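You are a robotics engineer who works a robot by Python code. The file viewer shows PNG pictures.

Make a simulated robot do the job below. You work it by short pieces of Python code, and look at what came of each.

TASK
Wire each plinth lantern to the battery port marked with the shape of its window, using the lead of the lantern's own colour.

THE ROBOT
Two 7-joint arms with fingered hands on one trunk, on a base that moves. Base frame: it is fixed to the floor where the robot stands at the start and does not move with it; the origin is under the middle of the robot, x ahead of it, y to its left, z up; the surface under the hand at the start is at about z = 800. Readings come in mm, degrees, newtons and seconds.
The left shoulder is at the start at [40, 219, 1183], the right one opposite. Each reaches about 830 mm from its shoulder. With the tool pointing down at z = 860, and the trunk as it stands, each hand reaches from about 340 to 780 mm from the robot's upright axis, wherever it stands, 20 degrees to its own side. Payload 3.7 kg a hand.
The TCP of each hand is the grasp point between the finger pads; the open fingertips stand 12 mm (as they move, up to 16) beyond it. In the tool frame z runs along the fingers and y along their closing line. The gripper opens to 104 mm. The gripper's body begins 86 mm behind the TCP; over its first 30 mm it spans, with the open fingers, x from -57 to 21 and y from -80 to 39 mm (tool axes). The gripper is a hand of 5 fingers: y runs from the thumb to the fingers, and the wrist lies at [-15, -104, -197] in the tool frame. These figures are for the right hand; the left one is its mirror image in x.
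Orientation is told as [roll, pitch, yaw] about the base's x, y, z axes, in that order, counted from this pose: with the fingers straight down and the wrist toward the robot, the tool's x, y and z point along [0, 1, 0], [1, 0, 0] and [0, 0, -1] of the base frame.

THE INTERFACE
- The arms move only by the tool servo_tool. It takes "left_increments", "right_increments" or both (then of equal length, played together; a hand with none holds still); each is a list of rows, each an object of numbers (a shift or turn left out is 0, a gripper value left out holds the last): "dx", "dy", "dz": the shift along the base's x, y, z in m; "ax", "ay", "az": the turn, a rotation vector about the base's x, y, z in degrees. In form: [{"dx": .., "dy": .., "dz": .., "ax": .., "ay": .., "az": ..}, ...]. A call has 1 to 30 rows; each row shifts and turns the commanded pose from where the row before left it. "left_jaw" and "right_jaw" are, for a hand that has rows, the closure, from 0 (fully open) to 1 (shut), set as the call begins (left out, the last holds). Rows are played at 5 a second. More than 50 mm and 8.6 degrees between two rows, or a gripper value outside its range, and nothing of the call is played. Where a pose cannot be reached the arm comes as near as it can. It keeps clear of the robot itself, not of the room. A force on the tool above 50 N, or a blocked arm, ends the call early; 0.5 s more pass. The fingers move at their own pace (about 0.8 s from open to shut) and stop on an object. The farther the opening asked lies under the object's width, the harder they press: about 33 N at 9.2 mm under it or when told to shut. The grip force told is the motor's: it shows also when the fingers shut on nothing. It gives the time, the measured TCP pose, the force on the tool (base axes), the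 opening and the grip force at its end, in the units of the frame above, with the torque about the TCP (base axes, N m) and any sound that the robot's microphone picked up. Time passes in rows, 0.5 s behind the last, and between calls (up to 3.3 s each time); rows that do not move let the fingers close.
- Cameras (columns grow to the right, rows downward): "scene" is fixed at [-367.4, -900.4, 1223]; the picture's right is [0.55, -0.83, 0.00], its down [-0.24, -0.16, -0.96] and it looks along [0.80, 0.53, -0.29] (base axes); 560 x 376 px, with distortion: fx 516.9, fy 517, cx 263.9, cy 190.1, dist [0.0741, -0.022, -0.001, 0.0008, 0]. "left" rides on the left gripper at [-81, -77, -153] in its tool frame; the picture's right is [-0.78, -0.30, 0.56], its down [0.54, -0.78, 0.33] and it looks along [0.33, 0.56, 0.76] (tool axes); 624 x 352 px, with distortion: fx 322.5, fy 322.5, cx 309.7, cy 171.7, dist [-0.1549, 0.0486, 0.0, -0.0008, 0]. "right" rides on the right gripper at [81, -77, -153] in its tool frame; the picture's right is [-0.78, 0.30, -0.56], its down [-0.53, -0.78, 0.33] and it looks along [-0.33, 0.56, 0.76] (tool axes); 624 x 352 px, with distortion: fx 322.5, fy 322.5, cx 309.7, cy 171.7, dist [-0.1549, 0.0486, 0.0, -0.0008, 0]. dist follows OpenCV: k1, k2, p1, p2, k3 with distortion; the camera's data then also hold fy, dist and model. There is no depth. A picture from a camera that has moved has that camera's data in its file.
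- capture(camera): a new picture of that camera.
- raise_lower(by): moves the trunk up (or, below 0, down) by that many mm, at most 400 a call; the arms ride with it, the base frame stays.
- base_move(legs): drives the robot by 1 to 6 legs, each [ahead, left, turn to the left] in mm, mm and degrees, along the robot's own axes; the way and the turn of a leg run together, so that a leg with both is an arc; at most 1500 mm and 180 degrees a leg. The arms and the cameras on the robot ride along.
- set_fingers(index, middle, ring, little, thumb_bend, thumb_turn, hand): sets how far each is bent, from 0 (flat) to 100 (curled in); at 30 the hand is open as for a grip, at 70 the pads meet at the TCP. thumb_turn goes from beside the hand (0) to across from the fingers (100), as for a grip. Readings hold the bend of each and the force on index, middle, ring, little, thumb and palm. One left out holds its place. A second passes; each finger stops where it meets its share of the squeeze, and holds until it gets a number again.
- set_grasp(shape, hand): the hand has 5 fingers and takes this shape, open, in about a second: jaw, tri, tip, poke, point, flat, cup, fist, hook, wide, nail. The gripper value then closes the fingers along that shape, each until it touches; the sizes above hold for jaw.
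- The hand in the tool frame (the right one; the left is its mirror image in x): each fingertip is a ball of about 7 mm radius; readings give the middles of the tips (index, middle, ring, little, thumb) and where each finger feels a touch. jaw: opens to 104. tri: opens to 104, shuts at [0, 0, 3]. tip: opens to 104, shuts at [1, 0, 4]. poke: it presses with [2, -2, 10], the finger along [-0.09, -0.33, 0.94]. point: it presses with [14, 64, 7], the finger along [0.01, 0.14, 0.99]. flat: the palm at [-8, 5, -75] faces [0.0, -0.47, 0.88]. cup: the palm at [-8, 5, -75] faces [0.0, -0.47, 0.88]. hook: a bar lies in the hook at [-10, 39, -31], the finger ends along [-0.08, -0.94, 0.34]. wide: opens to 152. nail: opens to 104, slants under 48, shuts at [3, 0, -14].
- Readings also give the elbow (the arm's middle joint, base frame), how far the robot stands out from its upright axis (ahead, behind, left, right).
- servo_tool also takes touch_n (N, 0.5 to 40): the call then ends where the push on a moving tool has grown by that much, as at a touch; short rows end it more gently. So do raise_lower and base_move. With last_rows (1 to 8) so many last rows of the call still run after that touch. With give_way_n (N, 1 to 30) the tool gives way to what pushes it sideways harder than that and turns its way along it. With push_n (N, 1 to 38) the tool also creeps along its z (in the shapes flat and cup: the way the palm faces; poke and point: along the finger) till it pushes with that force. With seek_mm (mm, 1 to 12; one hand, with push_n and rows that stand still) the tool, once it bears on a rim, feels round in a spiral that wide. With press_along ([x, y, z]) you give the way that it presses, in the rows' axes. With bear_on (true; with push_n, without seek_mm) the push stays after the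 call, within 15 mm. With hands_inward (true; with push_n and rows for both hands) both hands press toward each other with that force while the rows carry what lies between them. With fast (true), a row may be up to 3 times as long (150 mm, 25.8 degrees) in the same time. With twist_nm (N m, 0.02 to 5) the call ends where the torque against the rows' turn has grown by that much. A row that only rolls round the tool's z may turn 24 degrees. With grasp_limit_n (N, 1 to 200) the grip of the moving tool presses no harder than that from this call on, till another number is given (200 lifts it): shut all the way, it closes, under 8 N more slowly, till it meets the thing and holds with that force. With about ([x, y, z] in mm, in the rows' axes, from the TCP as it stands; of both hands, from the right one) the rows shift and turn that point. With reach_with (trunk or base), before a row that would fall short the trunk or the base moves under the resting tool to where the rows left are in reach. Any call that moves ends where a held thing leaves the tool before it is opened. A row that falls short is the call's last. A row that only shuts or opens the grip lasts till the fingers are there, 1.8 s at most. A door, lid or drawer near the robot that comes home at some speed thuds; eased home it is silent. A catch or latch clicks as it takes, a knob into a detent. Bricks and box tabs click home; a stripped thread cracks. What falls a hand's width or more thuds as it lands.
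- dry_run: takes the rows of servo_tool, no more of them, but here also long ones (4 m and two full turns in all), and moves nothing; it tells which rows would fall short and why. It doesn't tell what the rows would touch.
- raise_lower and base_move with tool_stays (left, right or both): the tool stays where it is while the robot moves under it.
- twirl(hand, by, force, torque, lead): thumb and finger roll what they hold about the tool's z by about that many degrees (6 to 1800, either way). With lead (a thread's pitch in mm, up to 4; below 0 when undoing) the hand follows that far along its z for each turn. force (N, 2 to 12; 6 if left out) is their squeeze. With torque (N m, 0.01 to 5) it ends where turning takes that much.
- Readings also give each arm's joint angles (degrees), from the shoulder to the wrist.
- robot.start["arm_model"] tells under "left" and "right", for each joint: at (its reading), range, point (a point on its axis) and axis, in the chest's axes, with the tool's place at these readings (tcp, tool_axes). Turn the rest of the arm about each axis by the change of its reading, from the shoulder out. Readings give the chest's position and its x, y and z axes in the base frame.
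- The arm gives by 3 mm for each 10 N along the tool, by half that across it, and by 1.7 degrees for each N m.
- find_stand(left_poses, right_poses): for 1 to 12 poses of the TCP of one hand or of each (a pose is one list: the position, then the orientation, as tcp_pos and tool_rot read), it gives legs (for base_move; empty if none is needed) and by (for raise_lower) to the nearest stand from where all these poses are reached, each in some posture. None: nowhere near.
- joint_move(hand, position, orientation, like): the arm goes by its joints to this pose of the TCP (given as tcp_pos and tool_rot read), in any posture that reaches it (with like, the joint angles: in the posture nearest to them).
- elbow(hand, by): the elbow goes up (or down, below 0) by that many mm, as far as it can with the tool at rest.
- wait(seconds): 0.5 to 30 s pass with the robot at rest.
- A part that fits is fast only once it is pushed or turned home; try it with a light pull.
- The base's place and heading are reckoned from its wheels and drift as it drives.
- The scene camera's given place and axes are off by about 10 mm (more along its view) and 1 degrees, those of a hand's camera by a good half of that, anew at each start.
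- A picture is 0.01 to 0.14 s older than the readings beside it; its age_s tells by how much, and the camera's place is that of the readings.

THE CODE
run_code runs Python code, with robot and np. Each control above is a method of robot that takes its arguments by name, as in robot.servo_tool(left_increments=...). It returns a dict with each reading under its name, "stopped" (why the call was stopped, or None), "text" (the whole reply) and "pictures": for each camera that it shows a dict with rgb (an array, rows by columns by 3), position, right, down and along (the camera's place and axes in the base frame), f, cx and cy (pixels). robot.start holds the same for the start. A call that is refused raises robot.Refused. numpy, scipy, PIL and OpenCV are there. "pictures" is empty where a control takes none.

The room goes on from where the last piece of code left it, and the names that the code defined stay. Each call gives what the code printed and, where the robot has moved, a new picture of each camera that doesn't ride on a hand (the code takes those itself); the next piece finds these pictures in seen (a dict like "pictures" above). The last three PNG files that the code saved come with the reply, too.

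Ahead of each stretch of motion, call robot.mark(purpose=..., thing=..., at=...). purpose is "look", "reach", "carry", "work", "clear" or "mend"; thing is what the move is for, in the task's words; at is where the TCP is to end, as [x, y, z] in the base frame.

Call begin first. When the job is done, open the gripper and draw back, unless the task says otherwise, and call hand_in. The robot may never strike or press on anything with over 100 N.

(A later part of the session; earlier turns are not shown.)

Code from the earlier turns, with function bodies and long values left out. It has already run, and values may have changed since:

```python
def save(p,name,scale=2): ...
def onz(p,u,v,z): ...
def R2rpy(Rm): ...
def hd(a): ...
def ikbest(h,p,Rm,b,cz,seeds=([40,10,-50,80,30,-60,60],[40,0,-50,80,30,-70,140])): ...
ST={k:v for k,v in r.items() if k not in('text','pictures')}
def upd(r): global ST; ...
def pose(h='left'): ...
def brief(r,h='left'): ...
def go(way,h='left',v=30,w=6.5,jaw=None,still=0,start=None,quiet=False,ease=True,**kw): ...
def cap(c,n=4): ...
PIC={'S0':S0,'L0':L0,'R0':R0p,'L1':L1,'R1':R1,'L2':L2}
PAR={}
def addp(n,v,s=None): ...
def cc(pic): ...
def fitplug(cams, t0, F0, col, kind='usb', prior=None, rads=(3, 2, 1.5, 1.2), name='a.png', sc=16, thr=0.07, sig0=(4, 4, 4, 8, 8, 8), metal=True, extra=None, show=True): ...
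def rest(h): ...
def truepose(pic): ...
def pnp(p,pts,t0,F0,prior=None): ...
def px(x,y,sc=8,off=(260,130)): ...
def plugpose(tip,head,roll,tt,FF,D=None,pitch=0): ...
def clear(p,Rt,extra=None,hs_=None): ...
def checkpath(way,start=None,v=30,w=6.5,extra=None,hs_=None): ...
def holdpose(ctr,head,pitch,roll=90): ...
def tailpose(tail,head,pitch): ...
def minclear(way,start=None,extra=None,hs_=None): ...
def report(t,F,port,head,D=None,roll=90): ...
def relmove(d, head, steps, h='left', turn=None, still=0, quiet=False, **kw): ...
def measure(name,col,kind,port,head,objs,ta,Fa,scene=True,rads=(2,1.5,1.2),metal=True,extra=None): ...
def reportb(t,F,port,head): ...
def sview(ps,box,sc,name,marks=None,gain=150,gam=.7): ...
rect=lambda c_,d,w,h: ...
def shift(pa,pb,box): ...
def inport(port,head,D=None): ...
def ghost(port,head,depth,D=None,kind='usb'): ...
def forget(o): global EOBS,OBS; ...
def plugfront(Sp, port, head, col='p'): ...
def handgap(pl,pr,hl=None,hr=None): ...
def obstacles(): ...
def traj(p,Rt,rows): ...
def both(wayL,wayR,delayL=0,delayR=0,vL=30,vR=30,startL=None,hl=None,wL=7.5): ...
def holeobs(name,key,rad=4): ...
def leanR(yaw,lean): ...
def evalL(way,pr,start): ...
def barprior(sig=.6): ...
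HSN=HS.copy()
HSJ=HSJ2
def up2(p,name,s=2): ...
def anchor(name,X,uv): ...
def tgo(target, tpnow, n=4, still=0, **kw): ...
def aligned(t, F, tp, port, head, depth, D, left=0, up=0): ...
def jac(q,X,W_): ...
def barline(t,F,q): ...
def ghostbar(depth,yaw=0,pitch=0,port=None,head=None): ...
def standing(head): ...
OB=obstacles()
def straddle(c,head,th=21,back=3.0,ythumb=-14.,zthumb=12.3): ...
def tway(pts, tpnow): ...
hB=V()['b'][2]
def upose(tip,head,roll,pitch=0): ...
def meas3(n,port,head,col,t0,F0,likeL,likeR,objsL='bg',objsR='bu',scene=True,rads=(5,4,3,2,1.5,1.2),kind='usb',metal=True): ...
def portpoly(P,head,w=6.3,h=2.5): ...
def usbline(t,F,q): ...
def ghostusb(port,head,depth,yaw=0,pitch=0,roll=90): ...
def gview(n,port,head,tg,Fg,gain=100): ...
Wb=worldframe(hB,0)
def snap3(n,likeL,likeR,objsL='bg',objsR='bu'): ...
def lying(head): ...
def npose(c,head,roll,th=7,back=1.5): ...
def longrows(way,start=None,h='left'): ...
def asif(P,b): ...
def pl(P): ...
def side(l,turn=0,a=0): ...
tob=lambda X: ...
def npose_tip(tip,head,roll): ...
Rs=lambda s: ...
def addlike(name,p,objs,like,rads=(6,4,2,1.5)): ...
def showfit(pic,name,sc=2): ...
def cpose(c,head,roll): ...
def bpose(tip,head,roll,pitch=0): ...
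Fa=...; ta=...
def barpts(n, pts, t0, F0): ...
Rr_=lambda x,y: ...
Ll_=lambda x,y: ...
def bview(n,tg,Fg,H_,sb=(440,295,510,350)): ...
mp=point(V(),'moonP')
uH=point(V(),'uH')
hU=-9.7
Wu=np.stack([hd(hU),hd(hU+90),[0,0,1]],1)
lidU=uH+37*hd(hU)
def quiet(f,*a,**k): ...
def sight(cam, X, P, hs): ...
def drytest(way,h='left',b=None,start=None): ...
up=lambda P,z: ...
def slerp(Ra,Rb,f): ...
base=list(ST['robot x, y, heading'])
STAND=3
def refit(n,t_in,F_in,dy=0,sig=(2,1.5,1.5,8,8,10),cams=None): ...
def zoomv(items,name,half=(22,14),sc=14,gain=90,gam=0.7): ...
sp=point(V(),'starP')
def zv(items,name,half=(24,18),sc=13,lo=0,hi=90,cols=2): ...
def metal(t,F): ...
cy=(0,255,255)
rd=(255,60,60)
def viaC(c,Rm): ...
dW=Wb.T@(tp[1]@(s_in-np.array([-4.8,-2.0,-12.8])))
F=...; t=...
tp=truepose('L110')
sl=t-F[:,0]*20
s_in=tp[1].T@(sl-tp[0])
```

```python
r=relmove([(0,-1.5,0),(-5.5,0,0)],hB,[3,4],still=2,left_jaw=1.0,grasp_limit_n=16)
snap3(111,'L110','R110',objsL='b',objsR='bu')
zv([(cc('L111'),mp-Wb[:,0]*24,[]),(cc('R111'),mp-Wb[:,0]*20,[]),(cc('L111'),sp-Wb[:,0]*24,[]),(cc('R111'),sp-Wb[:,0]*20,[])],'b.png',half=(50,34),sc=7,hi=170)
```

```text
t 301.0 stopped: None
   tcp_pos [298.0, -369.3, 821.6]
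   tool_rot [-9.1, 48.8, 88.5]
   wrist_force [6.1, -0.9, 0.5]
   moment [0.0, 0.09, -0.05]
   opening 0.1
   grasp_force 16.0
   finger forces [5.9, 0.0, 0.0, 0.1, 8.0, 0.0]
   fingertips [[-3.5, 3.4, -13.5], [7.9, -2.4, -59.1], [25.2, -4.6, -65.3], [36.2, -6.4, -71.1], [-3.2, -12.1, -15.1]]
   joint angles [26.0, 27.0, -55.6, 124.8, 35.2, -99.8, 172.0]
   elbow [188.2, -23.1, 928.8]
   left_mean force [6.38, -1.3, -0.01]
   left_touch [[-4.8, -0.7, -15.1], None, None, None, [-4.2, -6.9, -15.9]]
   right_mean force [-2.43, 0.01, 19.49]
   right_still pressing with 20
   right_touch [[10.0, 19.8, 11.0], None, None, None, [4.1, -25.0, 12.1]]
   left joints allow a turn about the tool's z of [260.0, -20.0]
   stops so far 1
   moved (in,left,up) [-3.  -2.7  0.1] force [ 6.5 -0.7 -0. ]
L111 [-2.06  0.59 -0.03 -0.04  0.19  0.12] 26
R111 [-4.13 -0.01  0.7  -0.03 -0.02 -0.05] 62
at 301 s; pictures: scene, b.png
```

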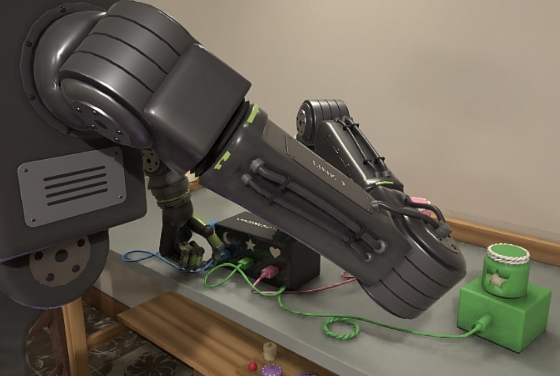

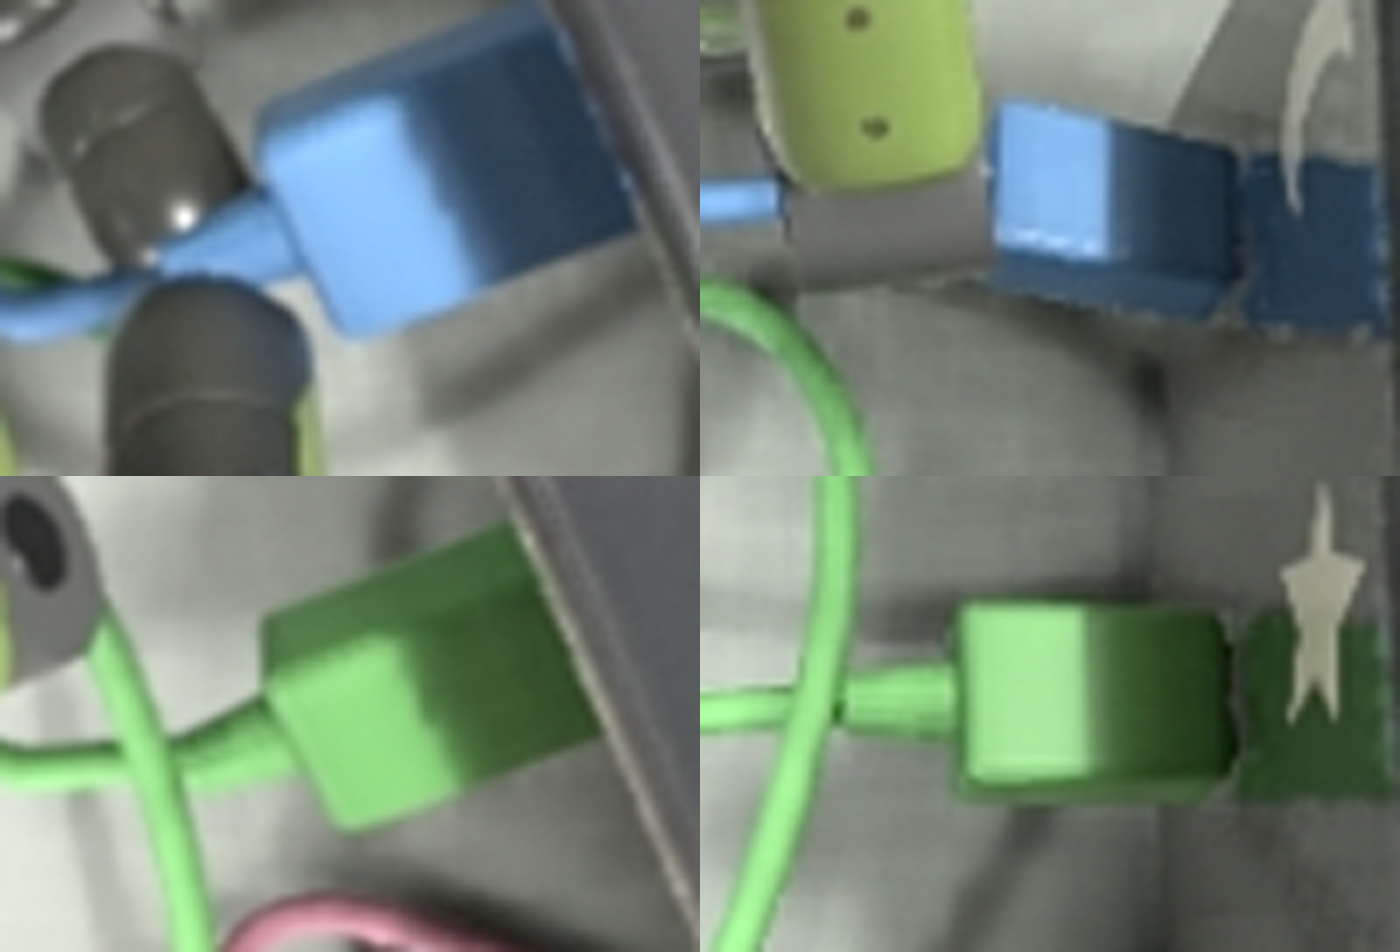

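```python
save(R111,'a.png')
c=cc('R111')
a_=onz(c,617/2,47/2,803.1); b_=onz(c,574/2,35/2,803.1); hb=np.degrees(np.arctan2(*(a_-b_)[[1,0]])); print(a_,b_,hb)
tb1,Fb1=fitplug([cc('R102'),cc('R97')],onz(cc('R102'),595/2,40/2,803.1),standing(hb),'u','bar',prior=rest(6.5),name='b.png',sc=12,rads=(5,4,3,2,1.5,1.2),sig0=(6,6,1,5,3,15))[:2]
hB1=np.degrees(np.arctan2(Fb1[1,0],Fb1[0,0])); print(tb1,hB1)
pick=npose(tb1,hB1,0); print(pick[0],R2rpy(pick[1]),clear(*pick,hs_=HSN)[:4])
o=ikbest('left',*pick,base,1186,seeds=(ST['left_joint angles'],[45,60,-70,98,27,-23,140])); print(np.round(o[0]),o[1],np.round(o[2][3]))
for yaw,lean,p in [(70,36,(600,-395,985)),(70,36,(615,-390,975)),(62,36,(635,-385,970)),(46,36,lidU+np.array([-3,-3,31])),(50,36,lidU+np.array([-5,-3,31]))]:
    P=(np.array(p,float),leanR(yaw,lean))
    o=ikbest('right',*P,base,1186,seeds=([33,40,-18,81,113,-78,-70],[50,20,-30,50,60,-70,-40],ST['right_joint angles']))
    cam=P[0]+P[1]@np.array([81,-77,-153])
    Pq=bpose(uH-Wu@np.array([15,0,0]),hU,52)
    print(yaw,p,np.round(o[0]),round(float(o[1]),2),'sight',round(sight(cam,uH-Wu@np.array([15,0,0]),Pq,HSN),1),'gap',handgap(Pq,P,HSN,HSJ),handgap(pick,P,HSN,HSJ),[(round(a),b) for a,b,c in clear(*P,hs_=HSJ)[:3]])
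```

```text
[ 518.7 -200.3  803.1] [ 484.5 -199.9  803.1] -0.6405678098252215
fit [-2.5  0.2  0.  -0.  -0.1 -3.4] sd [0.42 0.47 0.37 1.12 0.52 1.27] n 39 cost 10.2
[ 497.3 -202.2  803.1] -4.0395855783879115
[ 494.6 -199.3  788.9] [-7.  -2.1 88.6] [(np.float64(-2.515709474847995), 'table', 4), (np.float64(49.989620396793626), 'b', 22), (np.float64(76.36772461992074), 'ujar', 23), (np.float64(96.32138733112339), 'u', 23)]
[  58.   23.  -79.   75.   36. -112.  149.] 0.016218363632018302 [ 298.  -66. 1032.]
70 (600, -395, 985) [ 67.   1. -32.  31. 100. -67. -78.] 0.04 sight 3.1 gap (58, 22, 1) (75, 23, 0) [(62, 'ujar'), (83, 'neck'), (104, 'bottle')]
70 (615, -390, 975) [ 76.  -5. -35.   8. 108. -68. -91.] 2.71 sight 3.6 gap (61, 21, 0) (75, 23, 0) [(44, 'ujar'), (66, 'neck'), (92, 'bottle')]
62 (635, -385, 970) [ 72.  -4. -31.  17. 100. -59. -84.] 0.12 sight 1.3 gap (59, 23, 1) (83, 23, 0) [(30, 'ujar'), (59, 'neck'), (88, 'bottle')]
46 [ 671.6 -362.8  953. ] [ 66.  -6. -34.  26.  92. -38. -70.] 0.04 sight -6.4 gap (43, 23, 1) (44, 22, 23) [(10, 'ujar'), (50, 'neck'), (72, 'u')]
50 [ 669.6 -362.8  953. ] [ 73. -10. -30.   9. 100. -44. -85.] 0.68 sight -4.6 gap (41, 23, 1) (54, 22, 23) [(10, 'ujar'), (46, 'neck'), (72, 'u')]
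at 301 s; pictures: a.png, b.png
```

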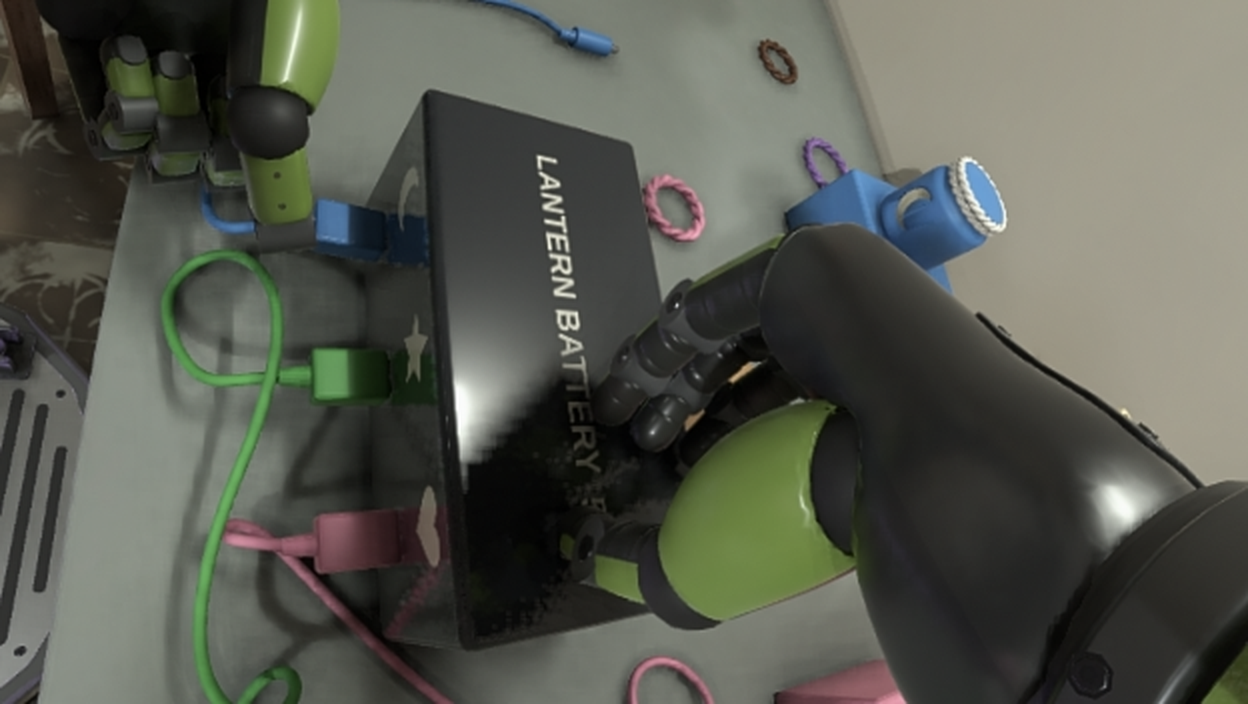

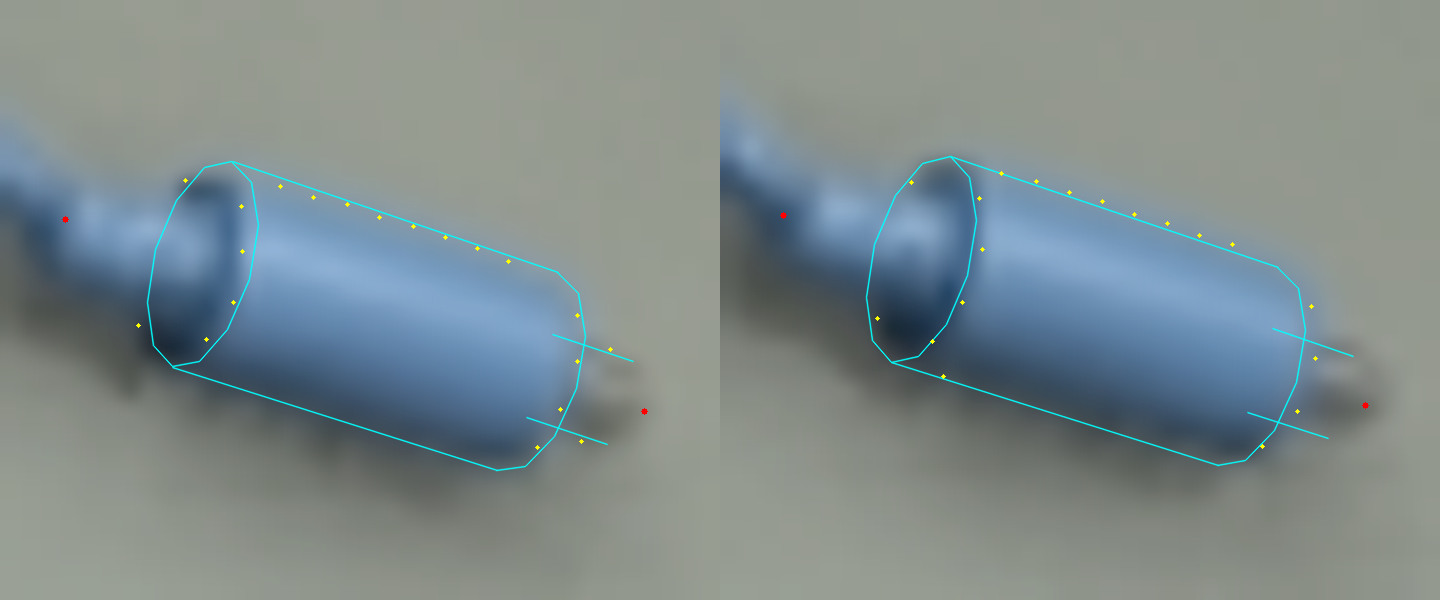

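```python
p0,R0_=pose('left')
robot.mark(purpose="clear",thing="blue lead's flat plug",at=list(np.round(p0+Wb@np.array([-8,35,50]))))
r=relmove([(2.5,1,1)],hB,[1],still=1,left_jaw=0.79,grasp_limit_n=200,quiet=True)
print(ST['left_wrist_force'],ST['left_finger forces'],ST['left_fingertips'],ST['left_tcp_pos'])
p0,R0_=pose('left'); pr0,Rr0=pose('right')
hov=(pick[0]+np.array([0,0,30]),pick[1])
wayL=[(p0+Wb@np.array([-5,12,12]),R0_),(p0+Wb@np.array([-5,38,48]),R0_),(np.array([370,-255,895.]),slerp(R0_,hov[1],0.4)),(np.array([465,-208,862.]),slerp(R0_,hov[1],0.88)),hov]
Pview=(np.array([590,-420,962.]),leanR(70,36))
wayR=[(pr0+np.array([4,0,34]),Rr0),(np.array([480,-450,960.]),slerp(Rr0,Pview[1],0.5)),Pview]
rl,rr=both(wayL,wayR,vL=22,vR=24,hl=HSN); minclear(wayL,hs_=HSN)
print('gap at pick',handgap(pick,(Pview[0]-[0,0,8],Pview[1]),HSN,HSJ))
print(drytest(wayL+[pick,(pick[0]+np.array([0,0,40]),pick[1]),bpose((560,-280,880),-15,35),bpose(uH-Wu@np.array([15,0,0]),hU,52),bpose(uH+Wu@np.array([18,0,0]),hU,52)])[0])
cam=Pview[0]+Pview[1]@np.array([81,-77,-153]); Pq=bpose(uH-Wu@np.array([8,0,0]),hU,52); print('sight',sight(cam,uH-Wu@np.array([8,0,0]),Pq,HSN))
d_=Pview[1].T@(uH-cam); print('pixel',309.7+322*d_@np.array([-0.78,0.30,-0.56])/(d_@np.array([-0.33,0.56,0.76])),171.7+322*d_@np.array([-0.53,-0.78,0.33])/(d_@np.array([-0.33,0.56,0.76])))
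```

```text
[0.5, 1.2, 0.5] [0.1, 0.0, 0.0, 0.0, 0.0, 0.0] [[-2.9, 19.0, -14.7], [7.0, -2.8, -51.1], [25.5, -5.6, -58.5], [37.1, -7.1, -64.7], [-2.2, -19.0, -15.4]] [296.9, -369.3, 823.0]
17 rows; hand gap [107, 120, 131, 148, 159, 164, 168, 168, 166, 160, 152, 139, 122, 106, 98, 89, 85]
clearance {'table': (np.float64(15.1), 1, 0.0), 'b': (np.float64(27.2), 5, 0.0)} wrist 277 493
clearance {'b': (np.float64(10.8), 4, 0.0), 'ujar': (np.float64(55.1), 9, 0.96)} wrist 498 686
every row is in reach
clearance {'table': (np.float64(15.1), 1, 0.0), 'b': (np.float64(27.2), 5, 0.0)} wrist 277 493
gap at pick (87, 23, 0)
every row is in reach
sight 6.455813877654517
pixel 233.96090284469557 284.46614330565967
at 302 s; pictures: scene
```

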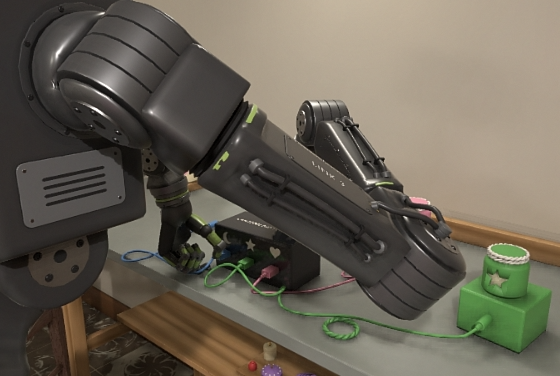

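```python
robot.mark(purpose="reach",thing="blue lead's round plug (left hand); blue lantern (right hand)",at=list(np.round(pick[0])))
r=robot.servo_tool(left_increments=rl,right_increments=rr,left_jaw=0.77)
upd(r); brief(r,'left'); print(r['right_tcp_pos'],r['right_tool_rot'],r['right_wrist_force'],r['right_joint angles'])
L112=cap('left');R112=cap('right');S112=cap('scene');save(L112,'a.png');save(R112,'b.png')
```

```text
t 306.5 stopped: None
   tcp_pos [496.2, -199.3, 819.2]
   tool_rot [-6.8, -2.3, 88.5]
   wrist_force [0.4, 0.4, -0.2]
   moment [0.01, 0.01, 0.03]
   opening 23.7
   grasp_force 0.1
   finger forces [0.0, 0.0, 0.0, 0.0, 0.2, 0.1]
   fingertips [[-2.7, 19.3, -15.0], [8.2, -3.4, -46.6], [24.1, -7.0, -54.7], [35.8, -8.1, -62.0], [-2.2, -19.0, -15.4]]
   joint angles [67.7, 25.9, -88.7, 81.2, 48.8, -111.8, 155.1]
   elbow [317.2, -56.2, 1074.4]
   left joints allow a turn about the tool's z of [140.0, -20.0]
   right joints allow a turn about the tool's z of [170.0, -10.0]
   stops so far 1
[590.9, -419.2, 950.4] [0.2, -35.9, 70.0] [-0.5, 0.0, 0.9] [62.4, 4.4, -30.5, 35.3, 99.0, -68.6, -79.4]
at 307 s; pictures: scene, a.png, b.png
```

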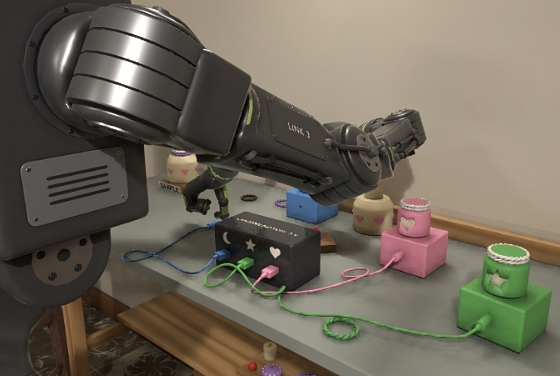

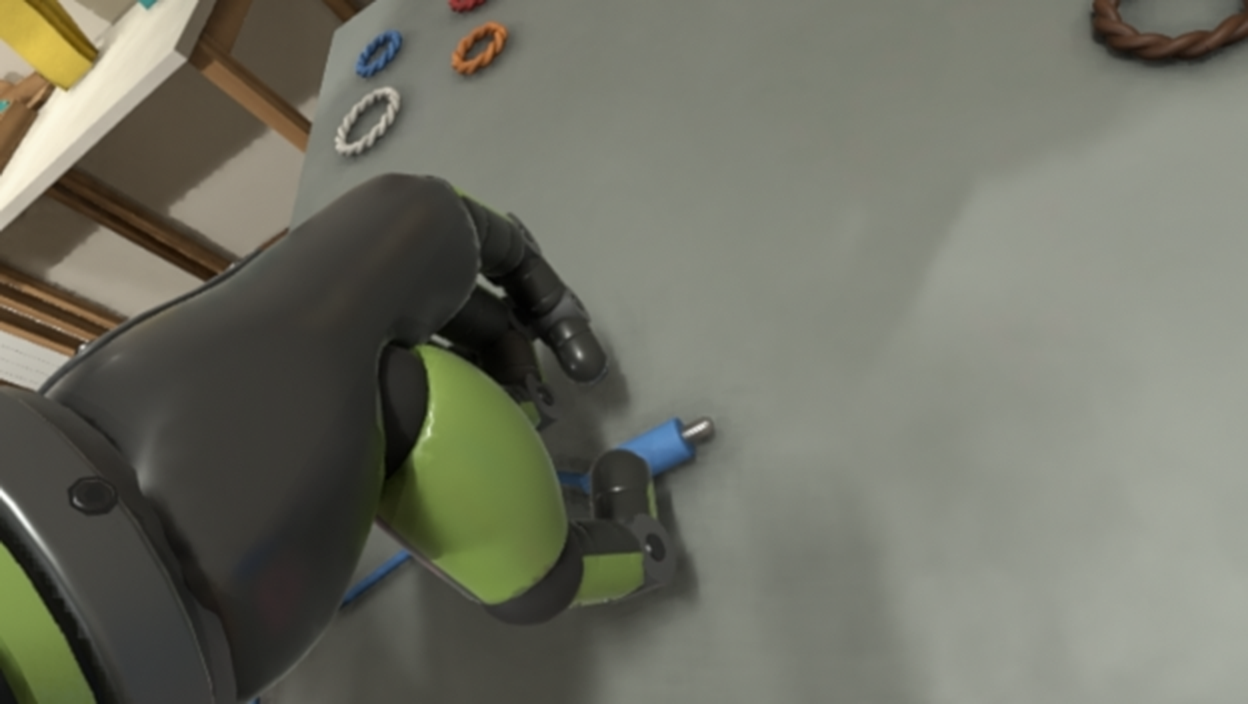

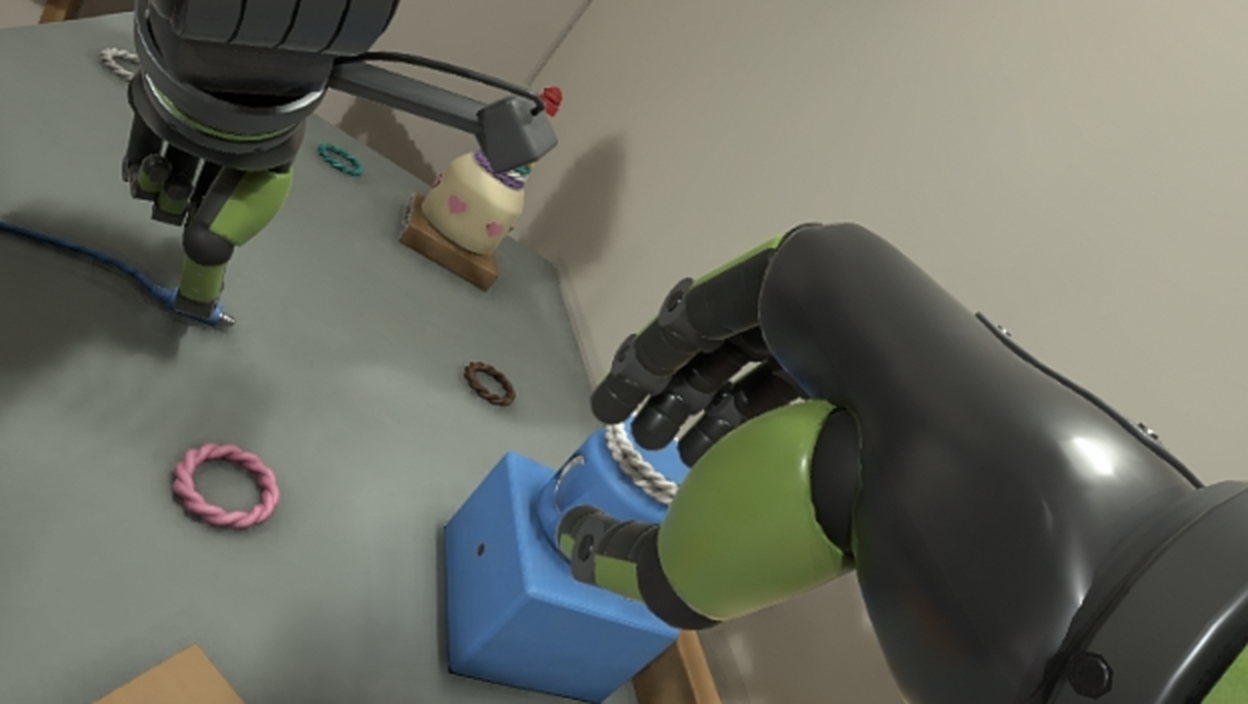

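```python
def addplain(nm,p,like=None):
    p['name']=nm; p['stand']=STAND; PIC[nm]=p
    addp('n_'+nm,np.zeros(6),[0.7,0.7,0.7,0.15,0.15,0.15])
    if like: PAR['n_'+nm][0][:]=PAR['n_'+like][0]
addplain('L112',L112); addlike('R112',R112,'u','R88')
tb2,Fb2=fitplug([cc('L112')],tb1,Fb1,'u','bar',prior=rest(6.5),name='a.png',sc=10,rads=(7,5,4,3,2,1.5,1.2),sig0=(5,5,1,5,3,10))[:2]
hB2=np.degrees(np.arctan2(Fb2[1,0],Fb2[0,0])); print(tb2,hB2)
tb3,Fb3=fitplug([cc('L112'),cc('R112')],tb2,Fb2,'u','bar',prior=rest(6.5),name='b.png',sc=12,rads=(3,2,1.5,1.2),sig0=(5,5,1,5,3,10))[:2]
print(tb3,np.degrees(np.arctan2(Fb3[1,0],Fb3[0,0])))
tp=truepose('L112'); pick=npose(tb2,hB2,0); print(pick[0]-tp[0],R2rpy(pick[1]),R2rpy(tp[1]))
for n in ('L73','L74'): print(PIC[n]['st']['left_tcp_pos'],truepose(n)[0],PIC[n]['st']['left_fingertips'][0],PIC[n]['st']['left_fingertips'][4])
```

```text
R112 [ 0.28 -0.96 -0.19 -0.17 -0.01 -0.29] 48
fit [-0.3  3.3 -0.3 -0.   0.3  1.9] sd [0.16 0.19 0.36 1.12 0.52 0.53] n 47 cost 12.4
[ 497.2 -198.9  802.8] -2.176694170015156
fit [-0.3  0.4 -0.9  0.   0.   0.1] sd [0.16 0.17 0.3  1.12 0.52 0.54] n 53 cost 23.2
[ 497.  -198.5  801.9] -2.0406749843249554
[ -2.1   0.5 -30.8] [-7.  -2.1 90.5] [-6.9 -2.  88.4]
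[605.0, -238.9, 808.9] [ 607.2 -238.7  807.7] [-2.2, 18.3, -14.5] [-1.1, -20.0, -15.0]
[605.4, -243.7, 794.9] [ 607.6 -242.2  792.5] [-2.2, 18.3, -14.5] [-2.4, -19.0, -15.8]
at 307 s; pictures: a.png, b.png
```

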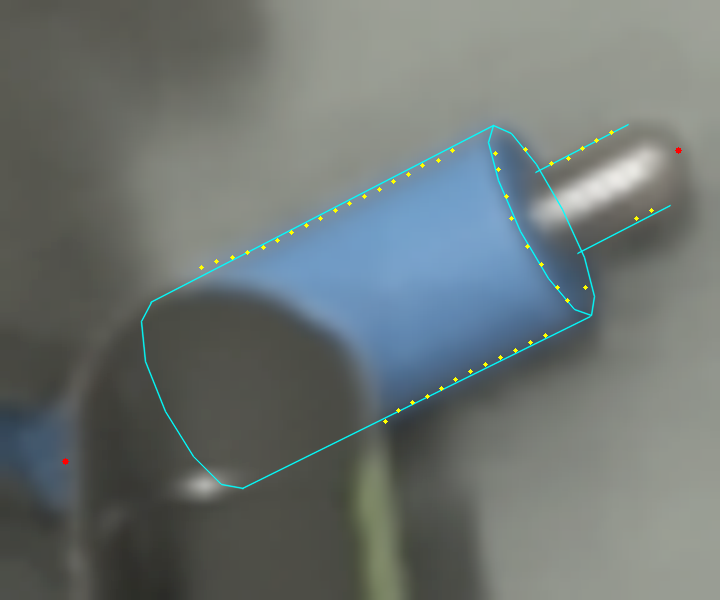

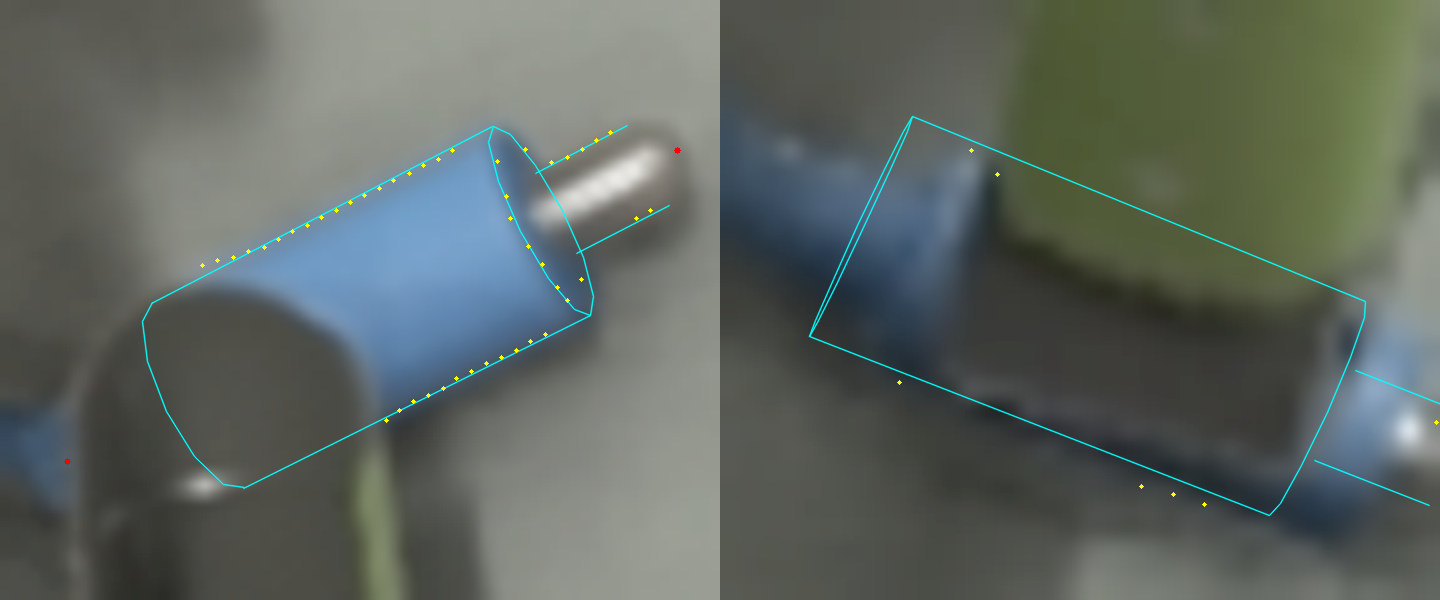

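```python
d=pick[0]-tp[0]
rows=[{'dx':d[0]/2000,'dy':d[1]/2000,'dz':-0.007,'az':0.6}]*2+[{'dz':(d[2]+14)/5000}]*5
print(robot.dry_run(left_increments=rows)['text'].split('\n')[0])
robot.mark(purpose="reach",thing="blue lead's round plug",at=list(np.round(pose('left')[0]+d)))
r=robot.servo_tool(left_increments=rows,touch_n=2.5); upd(r); brief(r,'left')
L113=cap('left'); addplain('L113',L113)
tb4,Fb4=fitplug([cc('L113')],tb2,Fb2,'u','bar',prior=rest(6.5),name='a.png',sc=8,rads=(7,5,4,3,2,1.5,1.2),sig0=(5,5,1,5,3,10))[:2]
tp=truepose('L113'); print(tp[0],'barrel in tool',tp[1].T@(tb4-tp[0]),tp[1].T@Fb4[:,0])
zv([(cc('L113'),tb4,[]),(cc('L74'),truepose('L74')[0]+truepose('L74')[1]@tp[1].T@(tb4-tp[0]),[])],'b.png',half=(50,45),sc=7,hi=190)
```

```text
every row is in reach
t 308.6 stopped: stopped in row 7 (left hand): the force on the tool changed by as much as was asked; the commanded pose now lies on the row's line, as far along as the tool got
   tcp_pos [494.2, -196.9, 794.0]
   tool_rot [-6.7, -2.1, 89.5]
   wrist_force [0.4, 0.3, -0.8]
   moment [0.03, 0.02, 0.0]
   opening 23.7
   grasp_force 0.0
   finger forces [0.1, 0.0, 0.0, 0.0, 0.1, 0.0]
   fingertips [[-2.7, 19.3, -15.0], [8.2, -3.4, -46.6], [24.1, -7.0, -54.7], [35.8, -8.1, -62.0], [-2.2, -19.0, -15.4]]
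   joint angles [65.1, 24.8, -88.8, 78.2, 47.2, -109.5, 155.7]
   elbow [318.9, -60.7, 1059.2]
   left joints allow a turn about the tool's z of [150.0, -30.0]
   stops so far 1
   stopped in row 7 (left hand) the force on the tool changed by as much as was asked; the commanded pose now lies on the row's line, as far along as the tool got
fit [-0.6 -1.6  0.1  0.   0.3  0.6] sd [0.14 0.2  0.33 1.11 0.44 0.42] n 59 cost 17.3
[ 493.5 -196.   791.9] barrel in tool [ -4.4  -4.1 -10.7] [-1.  -0.   0.1]
at 309 s; pictures: scene, a.png, b.png
```

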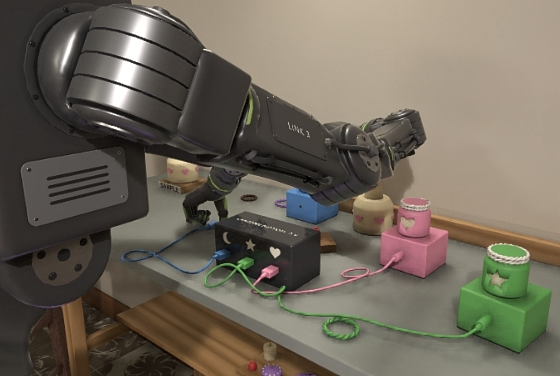

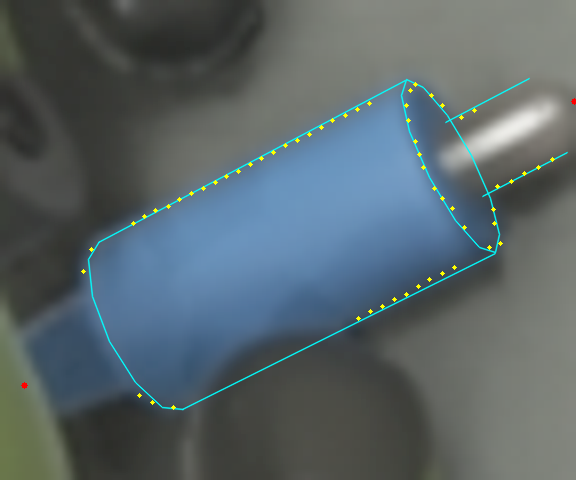

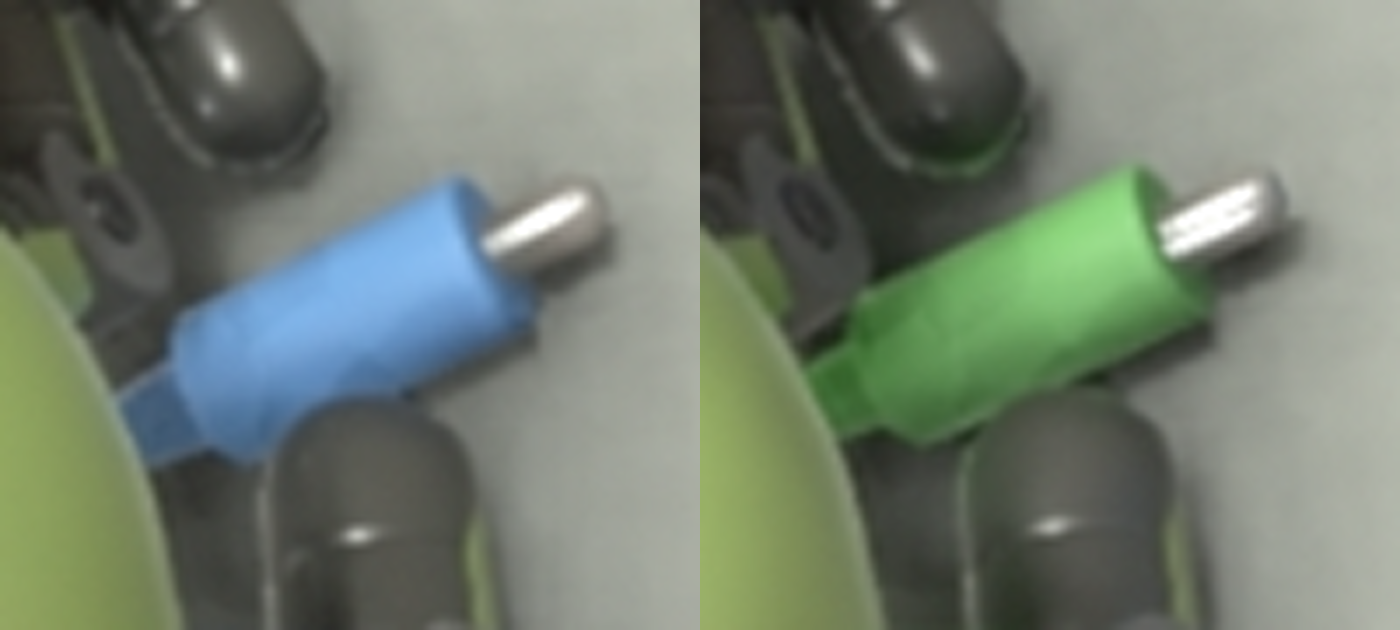

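```python
r=robot.servo_tool(left_increments=[{'dx':0.0}]*6,left_jaw=1.0,grasp_limit_n=6,push_n=3); upd(r); brief(r,'left')
L114=cap('left'); addplain('L114',L114)
tp=truepose('L114')
tb5,Fb5=fitplug([cc('L114')],tp[0]+tp[1]@np.array([-4.5,-1.5,-11.5]),Fb4,'u','bar',prior=None,name='a.png',sc=8,rads=(7,5,4,3,2,1.5,1.2),sig0=(3,1.5,1.5,5,6,8))[:2]
print(tp[0],'barrel in tool',tp[1].T@(tb5-tp[0]),np.round(tp[1].T@Fb5[:,0],2).tolist())
for n in ('L76','L77','L78','L79','L80'):
    s=PIC[n]['st']; print(n,s['time'],s['left_fingertips'][0],s['left_fingertips'][4],s['left_finger forces'][0],s['left_opening'],s['left_tcp_pos'])
```

```text
t 311.3 stopped: None
   tcp_pos [492.7, -199.6, 792.6]
   tool_rot [-6.8, -2.1, 89.5]
   wrist_force [0.0, -0.9, 2.9]
   moment [-0.02, 0.02, -0.02]
   opening 8.1
   grasp_force 5.4
   finger forces [6.6, 0.1, 0.1, 0.0, 7.6, 0.1]
   fingertips [[-4.2, 9.7, -13.9], [8.4, -3.2, -58.7], [24.8, -5.4, -64.9], [37.6, -6.3, -70.4], [-3.3, -12.6, -15.8]]
   joint angles [65.0, 24.6, -88.8, 77.9, 47.1, -109.4, 155.7]
   elbow [315.1, -61.6, 1061.5]
   left_mean force [-0.16, -0.09, 3.08]
   left_touch [[-4.3, 5.1, -14.4], None, None, None, [-1.9, -8.0, -13.6]]
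   right_mean force [0.13, 0.1, 0.17]
   left joints allow a turn about the tool's z of [150.0, -30.0]
   stops so far 1
fit [ 1.3  0.4  2.  -6.7  0.2  1.8] sd [0.29 0.53 0.86 2.71 0.72 0.6 ] n 43 cost 8.3
[ 493.5 -197.7  791.6] barrel in tool [ -6.1  -1.1 -13.3] [-0.99, 0.01, 0.13]
L76 218.8 [-4.2, 10.2, -14.2] [-4.7, -12.9, -14.6] 5.6 7.4 [368.0, -237.6, 950.6]
L77 225.0 [-3.4, 10.7, -13.9] [-3.2, -13.1, -14.6] 4.7 7.3 [288.7, -750.5, 967.5]
L78 229.1 [-2.9, 8.5, -14.3] [-3.2, -13.1, -14.6] 4.2 7.2 [291.2, -800.4, 856.0]
L79 233.6 [-4.3, 8.9, -13.2] [-3.7, -12.6, -15.2] 5.1 6.5 [311.3, -811.8, 826.4]
L80 235.7 [-4.3, 8.9, -13.2] [-2.5, -13.2, -14.7] 5.4 6.5 [321.4, -813.3, 825.0]
at 311 s; pictures: scene, a.png
```

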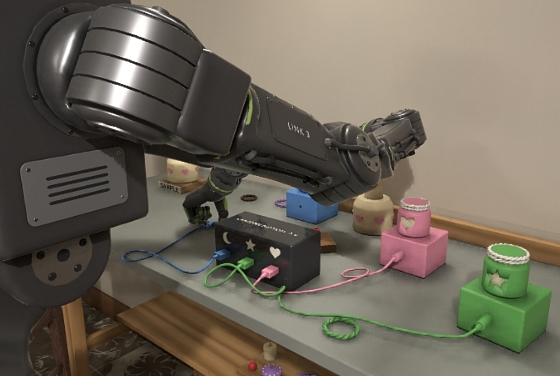

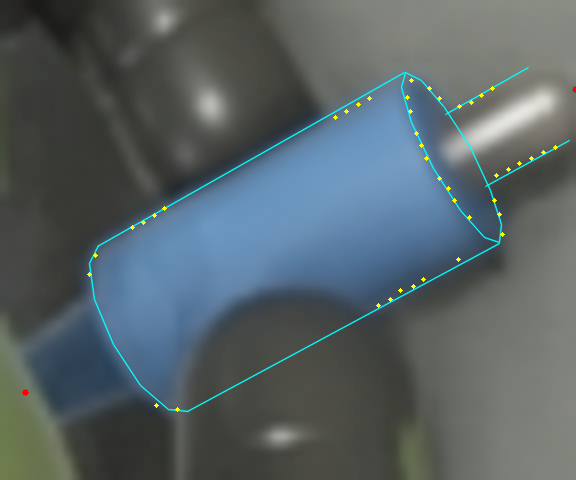

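```python
ta_g,Fa_g=ta.copy(),Fa.copy()
ta=tp[1].T@(tb5-tp[0]); ta=np.array([-5.3,-1.2,-12.3]); ax=tp[1].T@Fb5[:,0]
yv=np.array([0,1.,0]); yv=yv-ax*(ax@yv); yv/=np.linalg.norm(yv); Fa=np.stack([ax,yv,np.cross(ax,yv)],1); print(Fa)
OB.append(('pring',np.array([529,-318,800.6]),np.eye(3),np.array([28,28,4.])))
wayT=[(tp[0]+np.array([0,0,26]),tp[1]),bpose((545,-240,868),-10,16),bpose((590,-310,858),-14,40),bpose(uH+Wu@np.array([-20,0,2]),hU,51)]
wayL=tway(wayT,tp)
rl,rr=both(wayL,[pose('right')],vL=16,hl=HSN); minclear(wayL,hs_=HSN)
print([(round(a),b,c) for a,b,c in clear(*wayT[-1],hs_=HSN)[:4]],[(round(a),b,c) for a,b,c in clear(*bpose(uH+Wu@np.array([9.5,0,0]),hU,51),hs_=HSN)[:4]])
```

```text
[[-1.   0.  -0.1]
 [ 0.   1.   0. ]
 [ 0.1 -0.  -1. ]]
16 rows; hand gap [86, 85, 92, 94, 93, 93, 93, 92, 92, 92, 93, 87, 80, 75, 73, 74]
clearance {'table': (np.float64(6.7), 4, 0.0), 'pring': (np.float64(17.7), 10, 0.96), 'b': (np.float64(55.7), 21, 0.0), 'u': (np.float64(33.7), 2, 0.96), 'ujar': (np.float64(40.5), 7, 0.96)} wrist 473 571
clearance {'ujar': (np.float64(45.8), 9, 0.0)} wrist 687 687
every row is in reach
clearance {'table': (np.float64(6.7), 4, 0.0), 'pring': (np.float64(17.7), 10, 0.96), 'b': (np.float64(55.7), 21, 0.0), 'u': (np.float64(33.7), 2, 0.96), 'ujar': (np.float64(40.5), 7, 0.96)} wrist 473 571
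[(12, 'table', 1), (17, 'pring', 10), (33, 'u', 2), (40, 'ujar', 7)] [(4, 'u', 2), (10, 'table', 1), (11, 'ujar', 7), (30, 'pring', 12)]
at 311 s; pictures: scene
```

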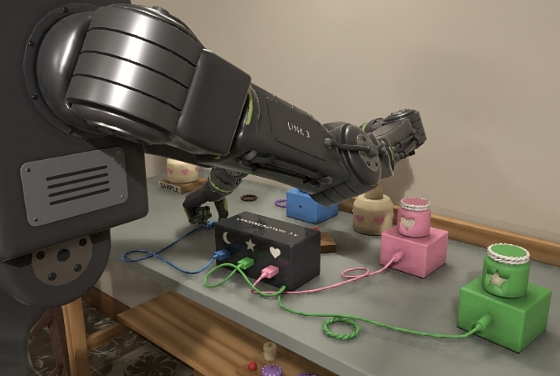

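```python
robot.mark(purpose="carry",thing="blue lead's round plug to the blue lantern",at=list(np.round(wayT[-1][0])))
r=go(wayL,'left',v=16)
L115=cap('left');R115=cap('right');S115=cap('scene');save(L115,'a.png');save(R115,'b.png')
```

```text
t 315.0 stopped: None
   tcp_pos [591.8, -355.9, 824.2]
   tool_rot [-8.5, 51.1, 79.4]
   wrist_force [-1.3, -0.3, 0.3]
   moment [0.0, 0.02, -0.02]
   opening 7.7
   grasp_force 5.9
   finger forces [5.4, 0.0, 0.1, 0.0, 5.1, 0.0]
   fingertips [[-4.2, 9.7, -13.9], [8.4, -3.2, -58.7], [24.8, -5.4, -64.9], [37.6, -6.3, -70.4], [-3.0, -13.3, -14.8]]
   joint angles [63.6, 17.5, -64.5, 50.7, 69.3, -74.0, 121.8]
   elbow [318.2, -97.5, 1058.7]
   left_touch [[-3.3, 5.2, -12.7], None, None, None, [-2.6, -8.5, -14.2]]
   left joints allow a turn about the tool's z of [140.0, -20.0]
   stops so far 1
   rows 16 err [ 0.9  0.9 -0.8] [-0.1  0.   0.2]
at 315 s; pictures: scene, a.png, b.png
```

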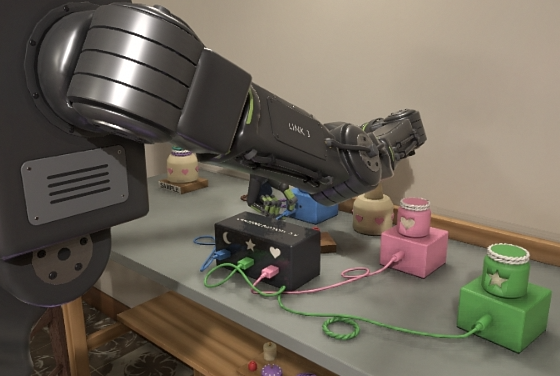

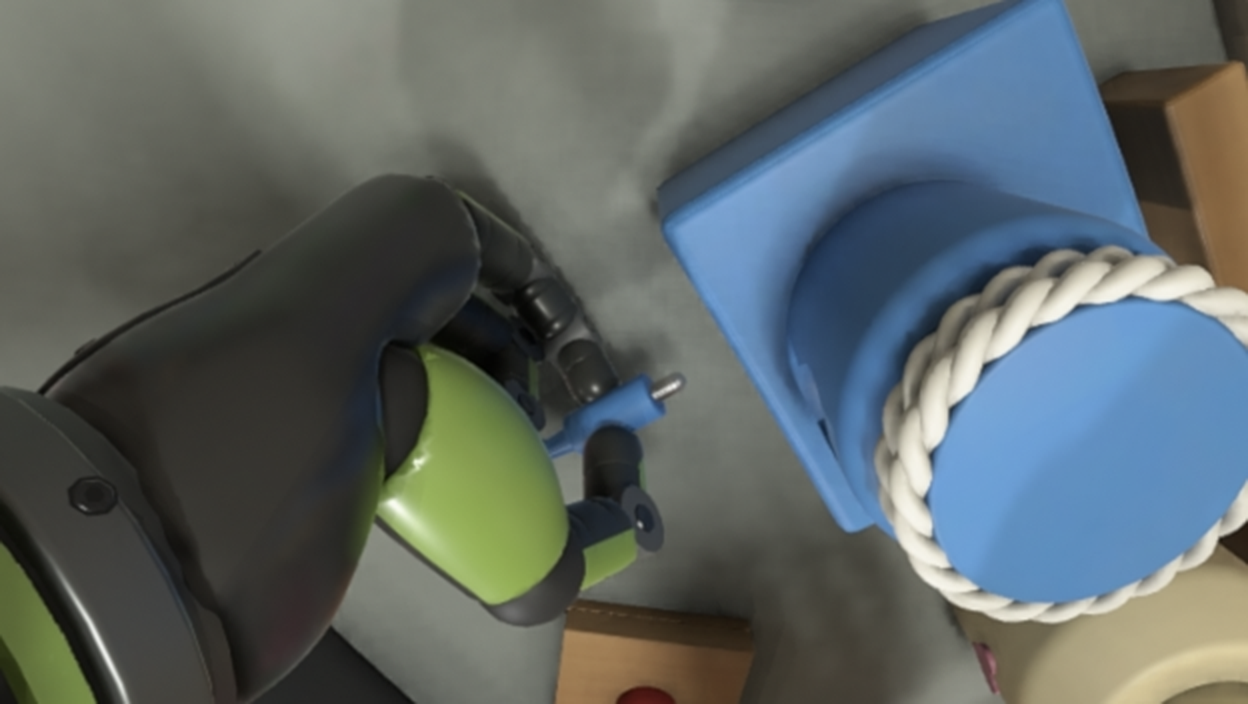

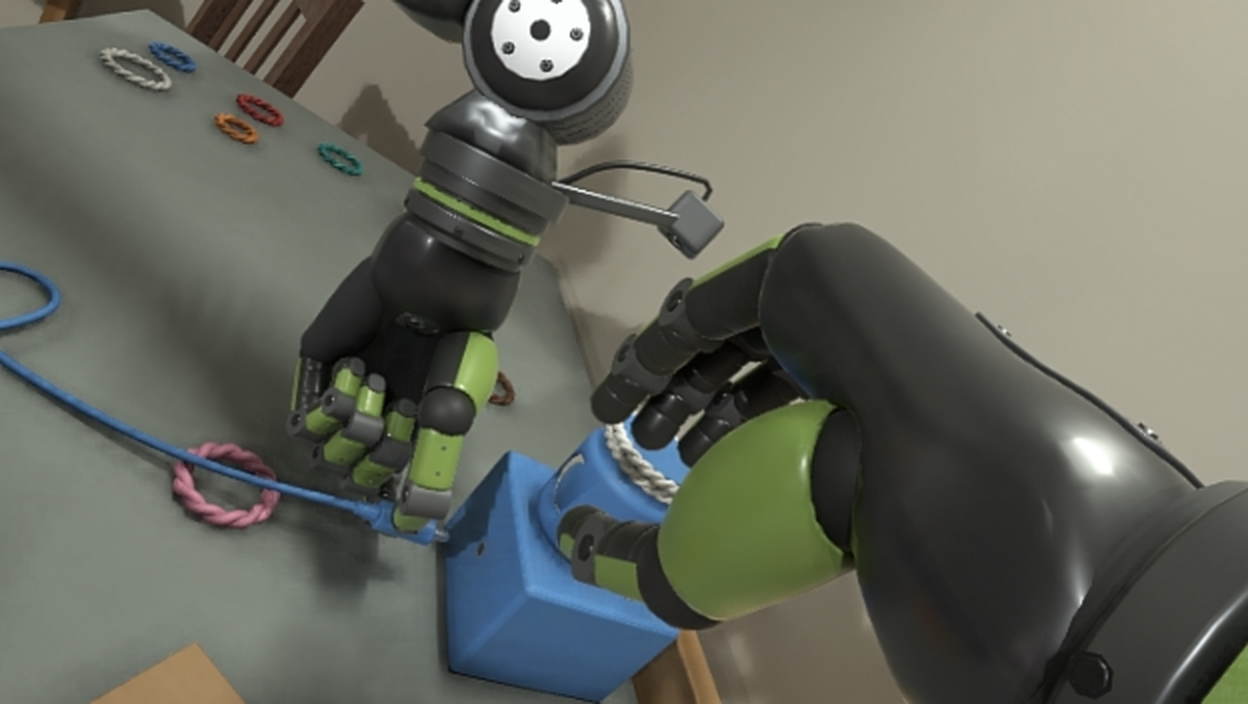

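```python
PAR['n_Z']=[np.zeros(6),(np.zeros(6),np.array([0.7,0.7,0.7,0.15,0.15,0.15]))]
tp,t,F,ta,Fa=meas3(116,uH,hU,'u',ta,Fa,'Z','R112',objsL='u',objsR='u',scene=False,kind='bar')
showfit('L116','b.png',sc=2)
circ=lambda P,r,h:[P+r*(np.cos(a)*hd(h+90)+np.sin(a)*np.array([0,0,1.])) for a in np.linspace(0,2*np.pi,24)]
zv([(cc('R116'),uH-Wu[:,0]*12,[]),(cc('R116'),uH-Wu[:,0]*12,[(circ(uH,3.2,hU),cy),(circ(t+F[:,0]*22,2.75,hU),rd)])],'c.png',half=(28,20),sc=12,hi=170)
```

```text
L116 [ 1.97  0.92  0.26  0.07 -0.29 -0.11] 36
R116 [ 0.25 -1.08 -0.23 -0.22 -0.03 -0.27] 46
fit [ 0.3  0.4 -1.4 -2.8  0.2 -0.3] sd [0.08 0.09 0.1  2.9  0.52 0.53] n 61 cost 14.4
tip rel port (in,left,up) [-17.27   0.83  -1.27] axis yaw, pitch [-0.3  0.4]
centre [ -5.4  -0.8 -10.9] axis [-0.991  0.006  0.136] n [0.013 0.999 0.048]
tips in plug frame [array([-1.6, 10.4,  3.3]), array([ -3. , -12.6,   2.9])]
touch in plug frame [array([-2.3,  5.9,  1.8]), array([-3.3, -7.8,  2.5])]
at 315 s; pictures: a.png, b.png, c.png
```

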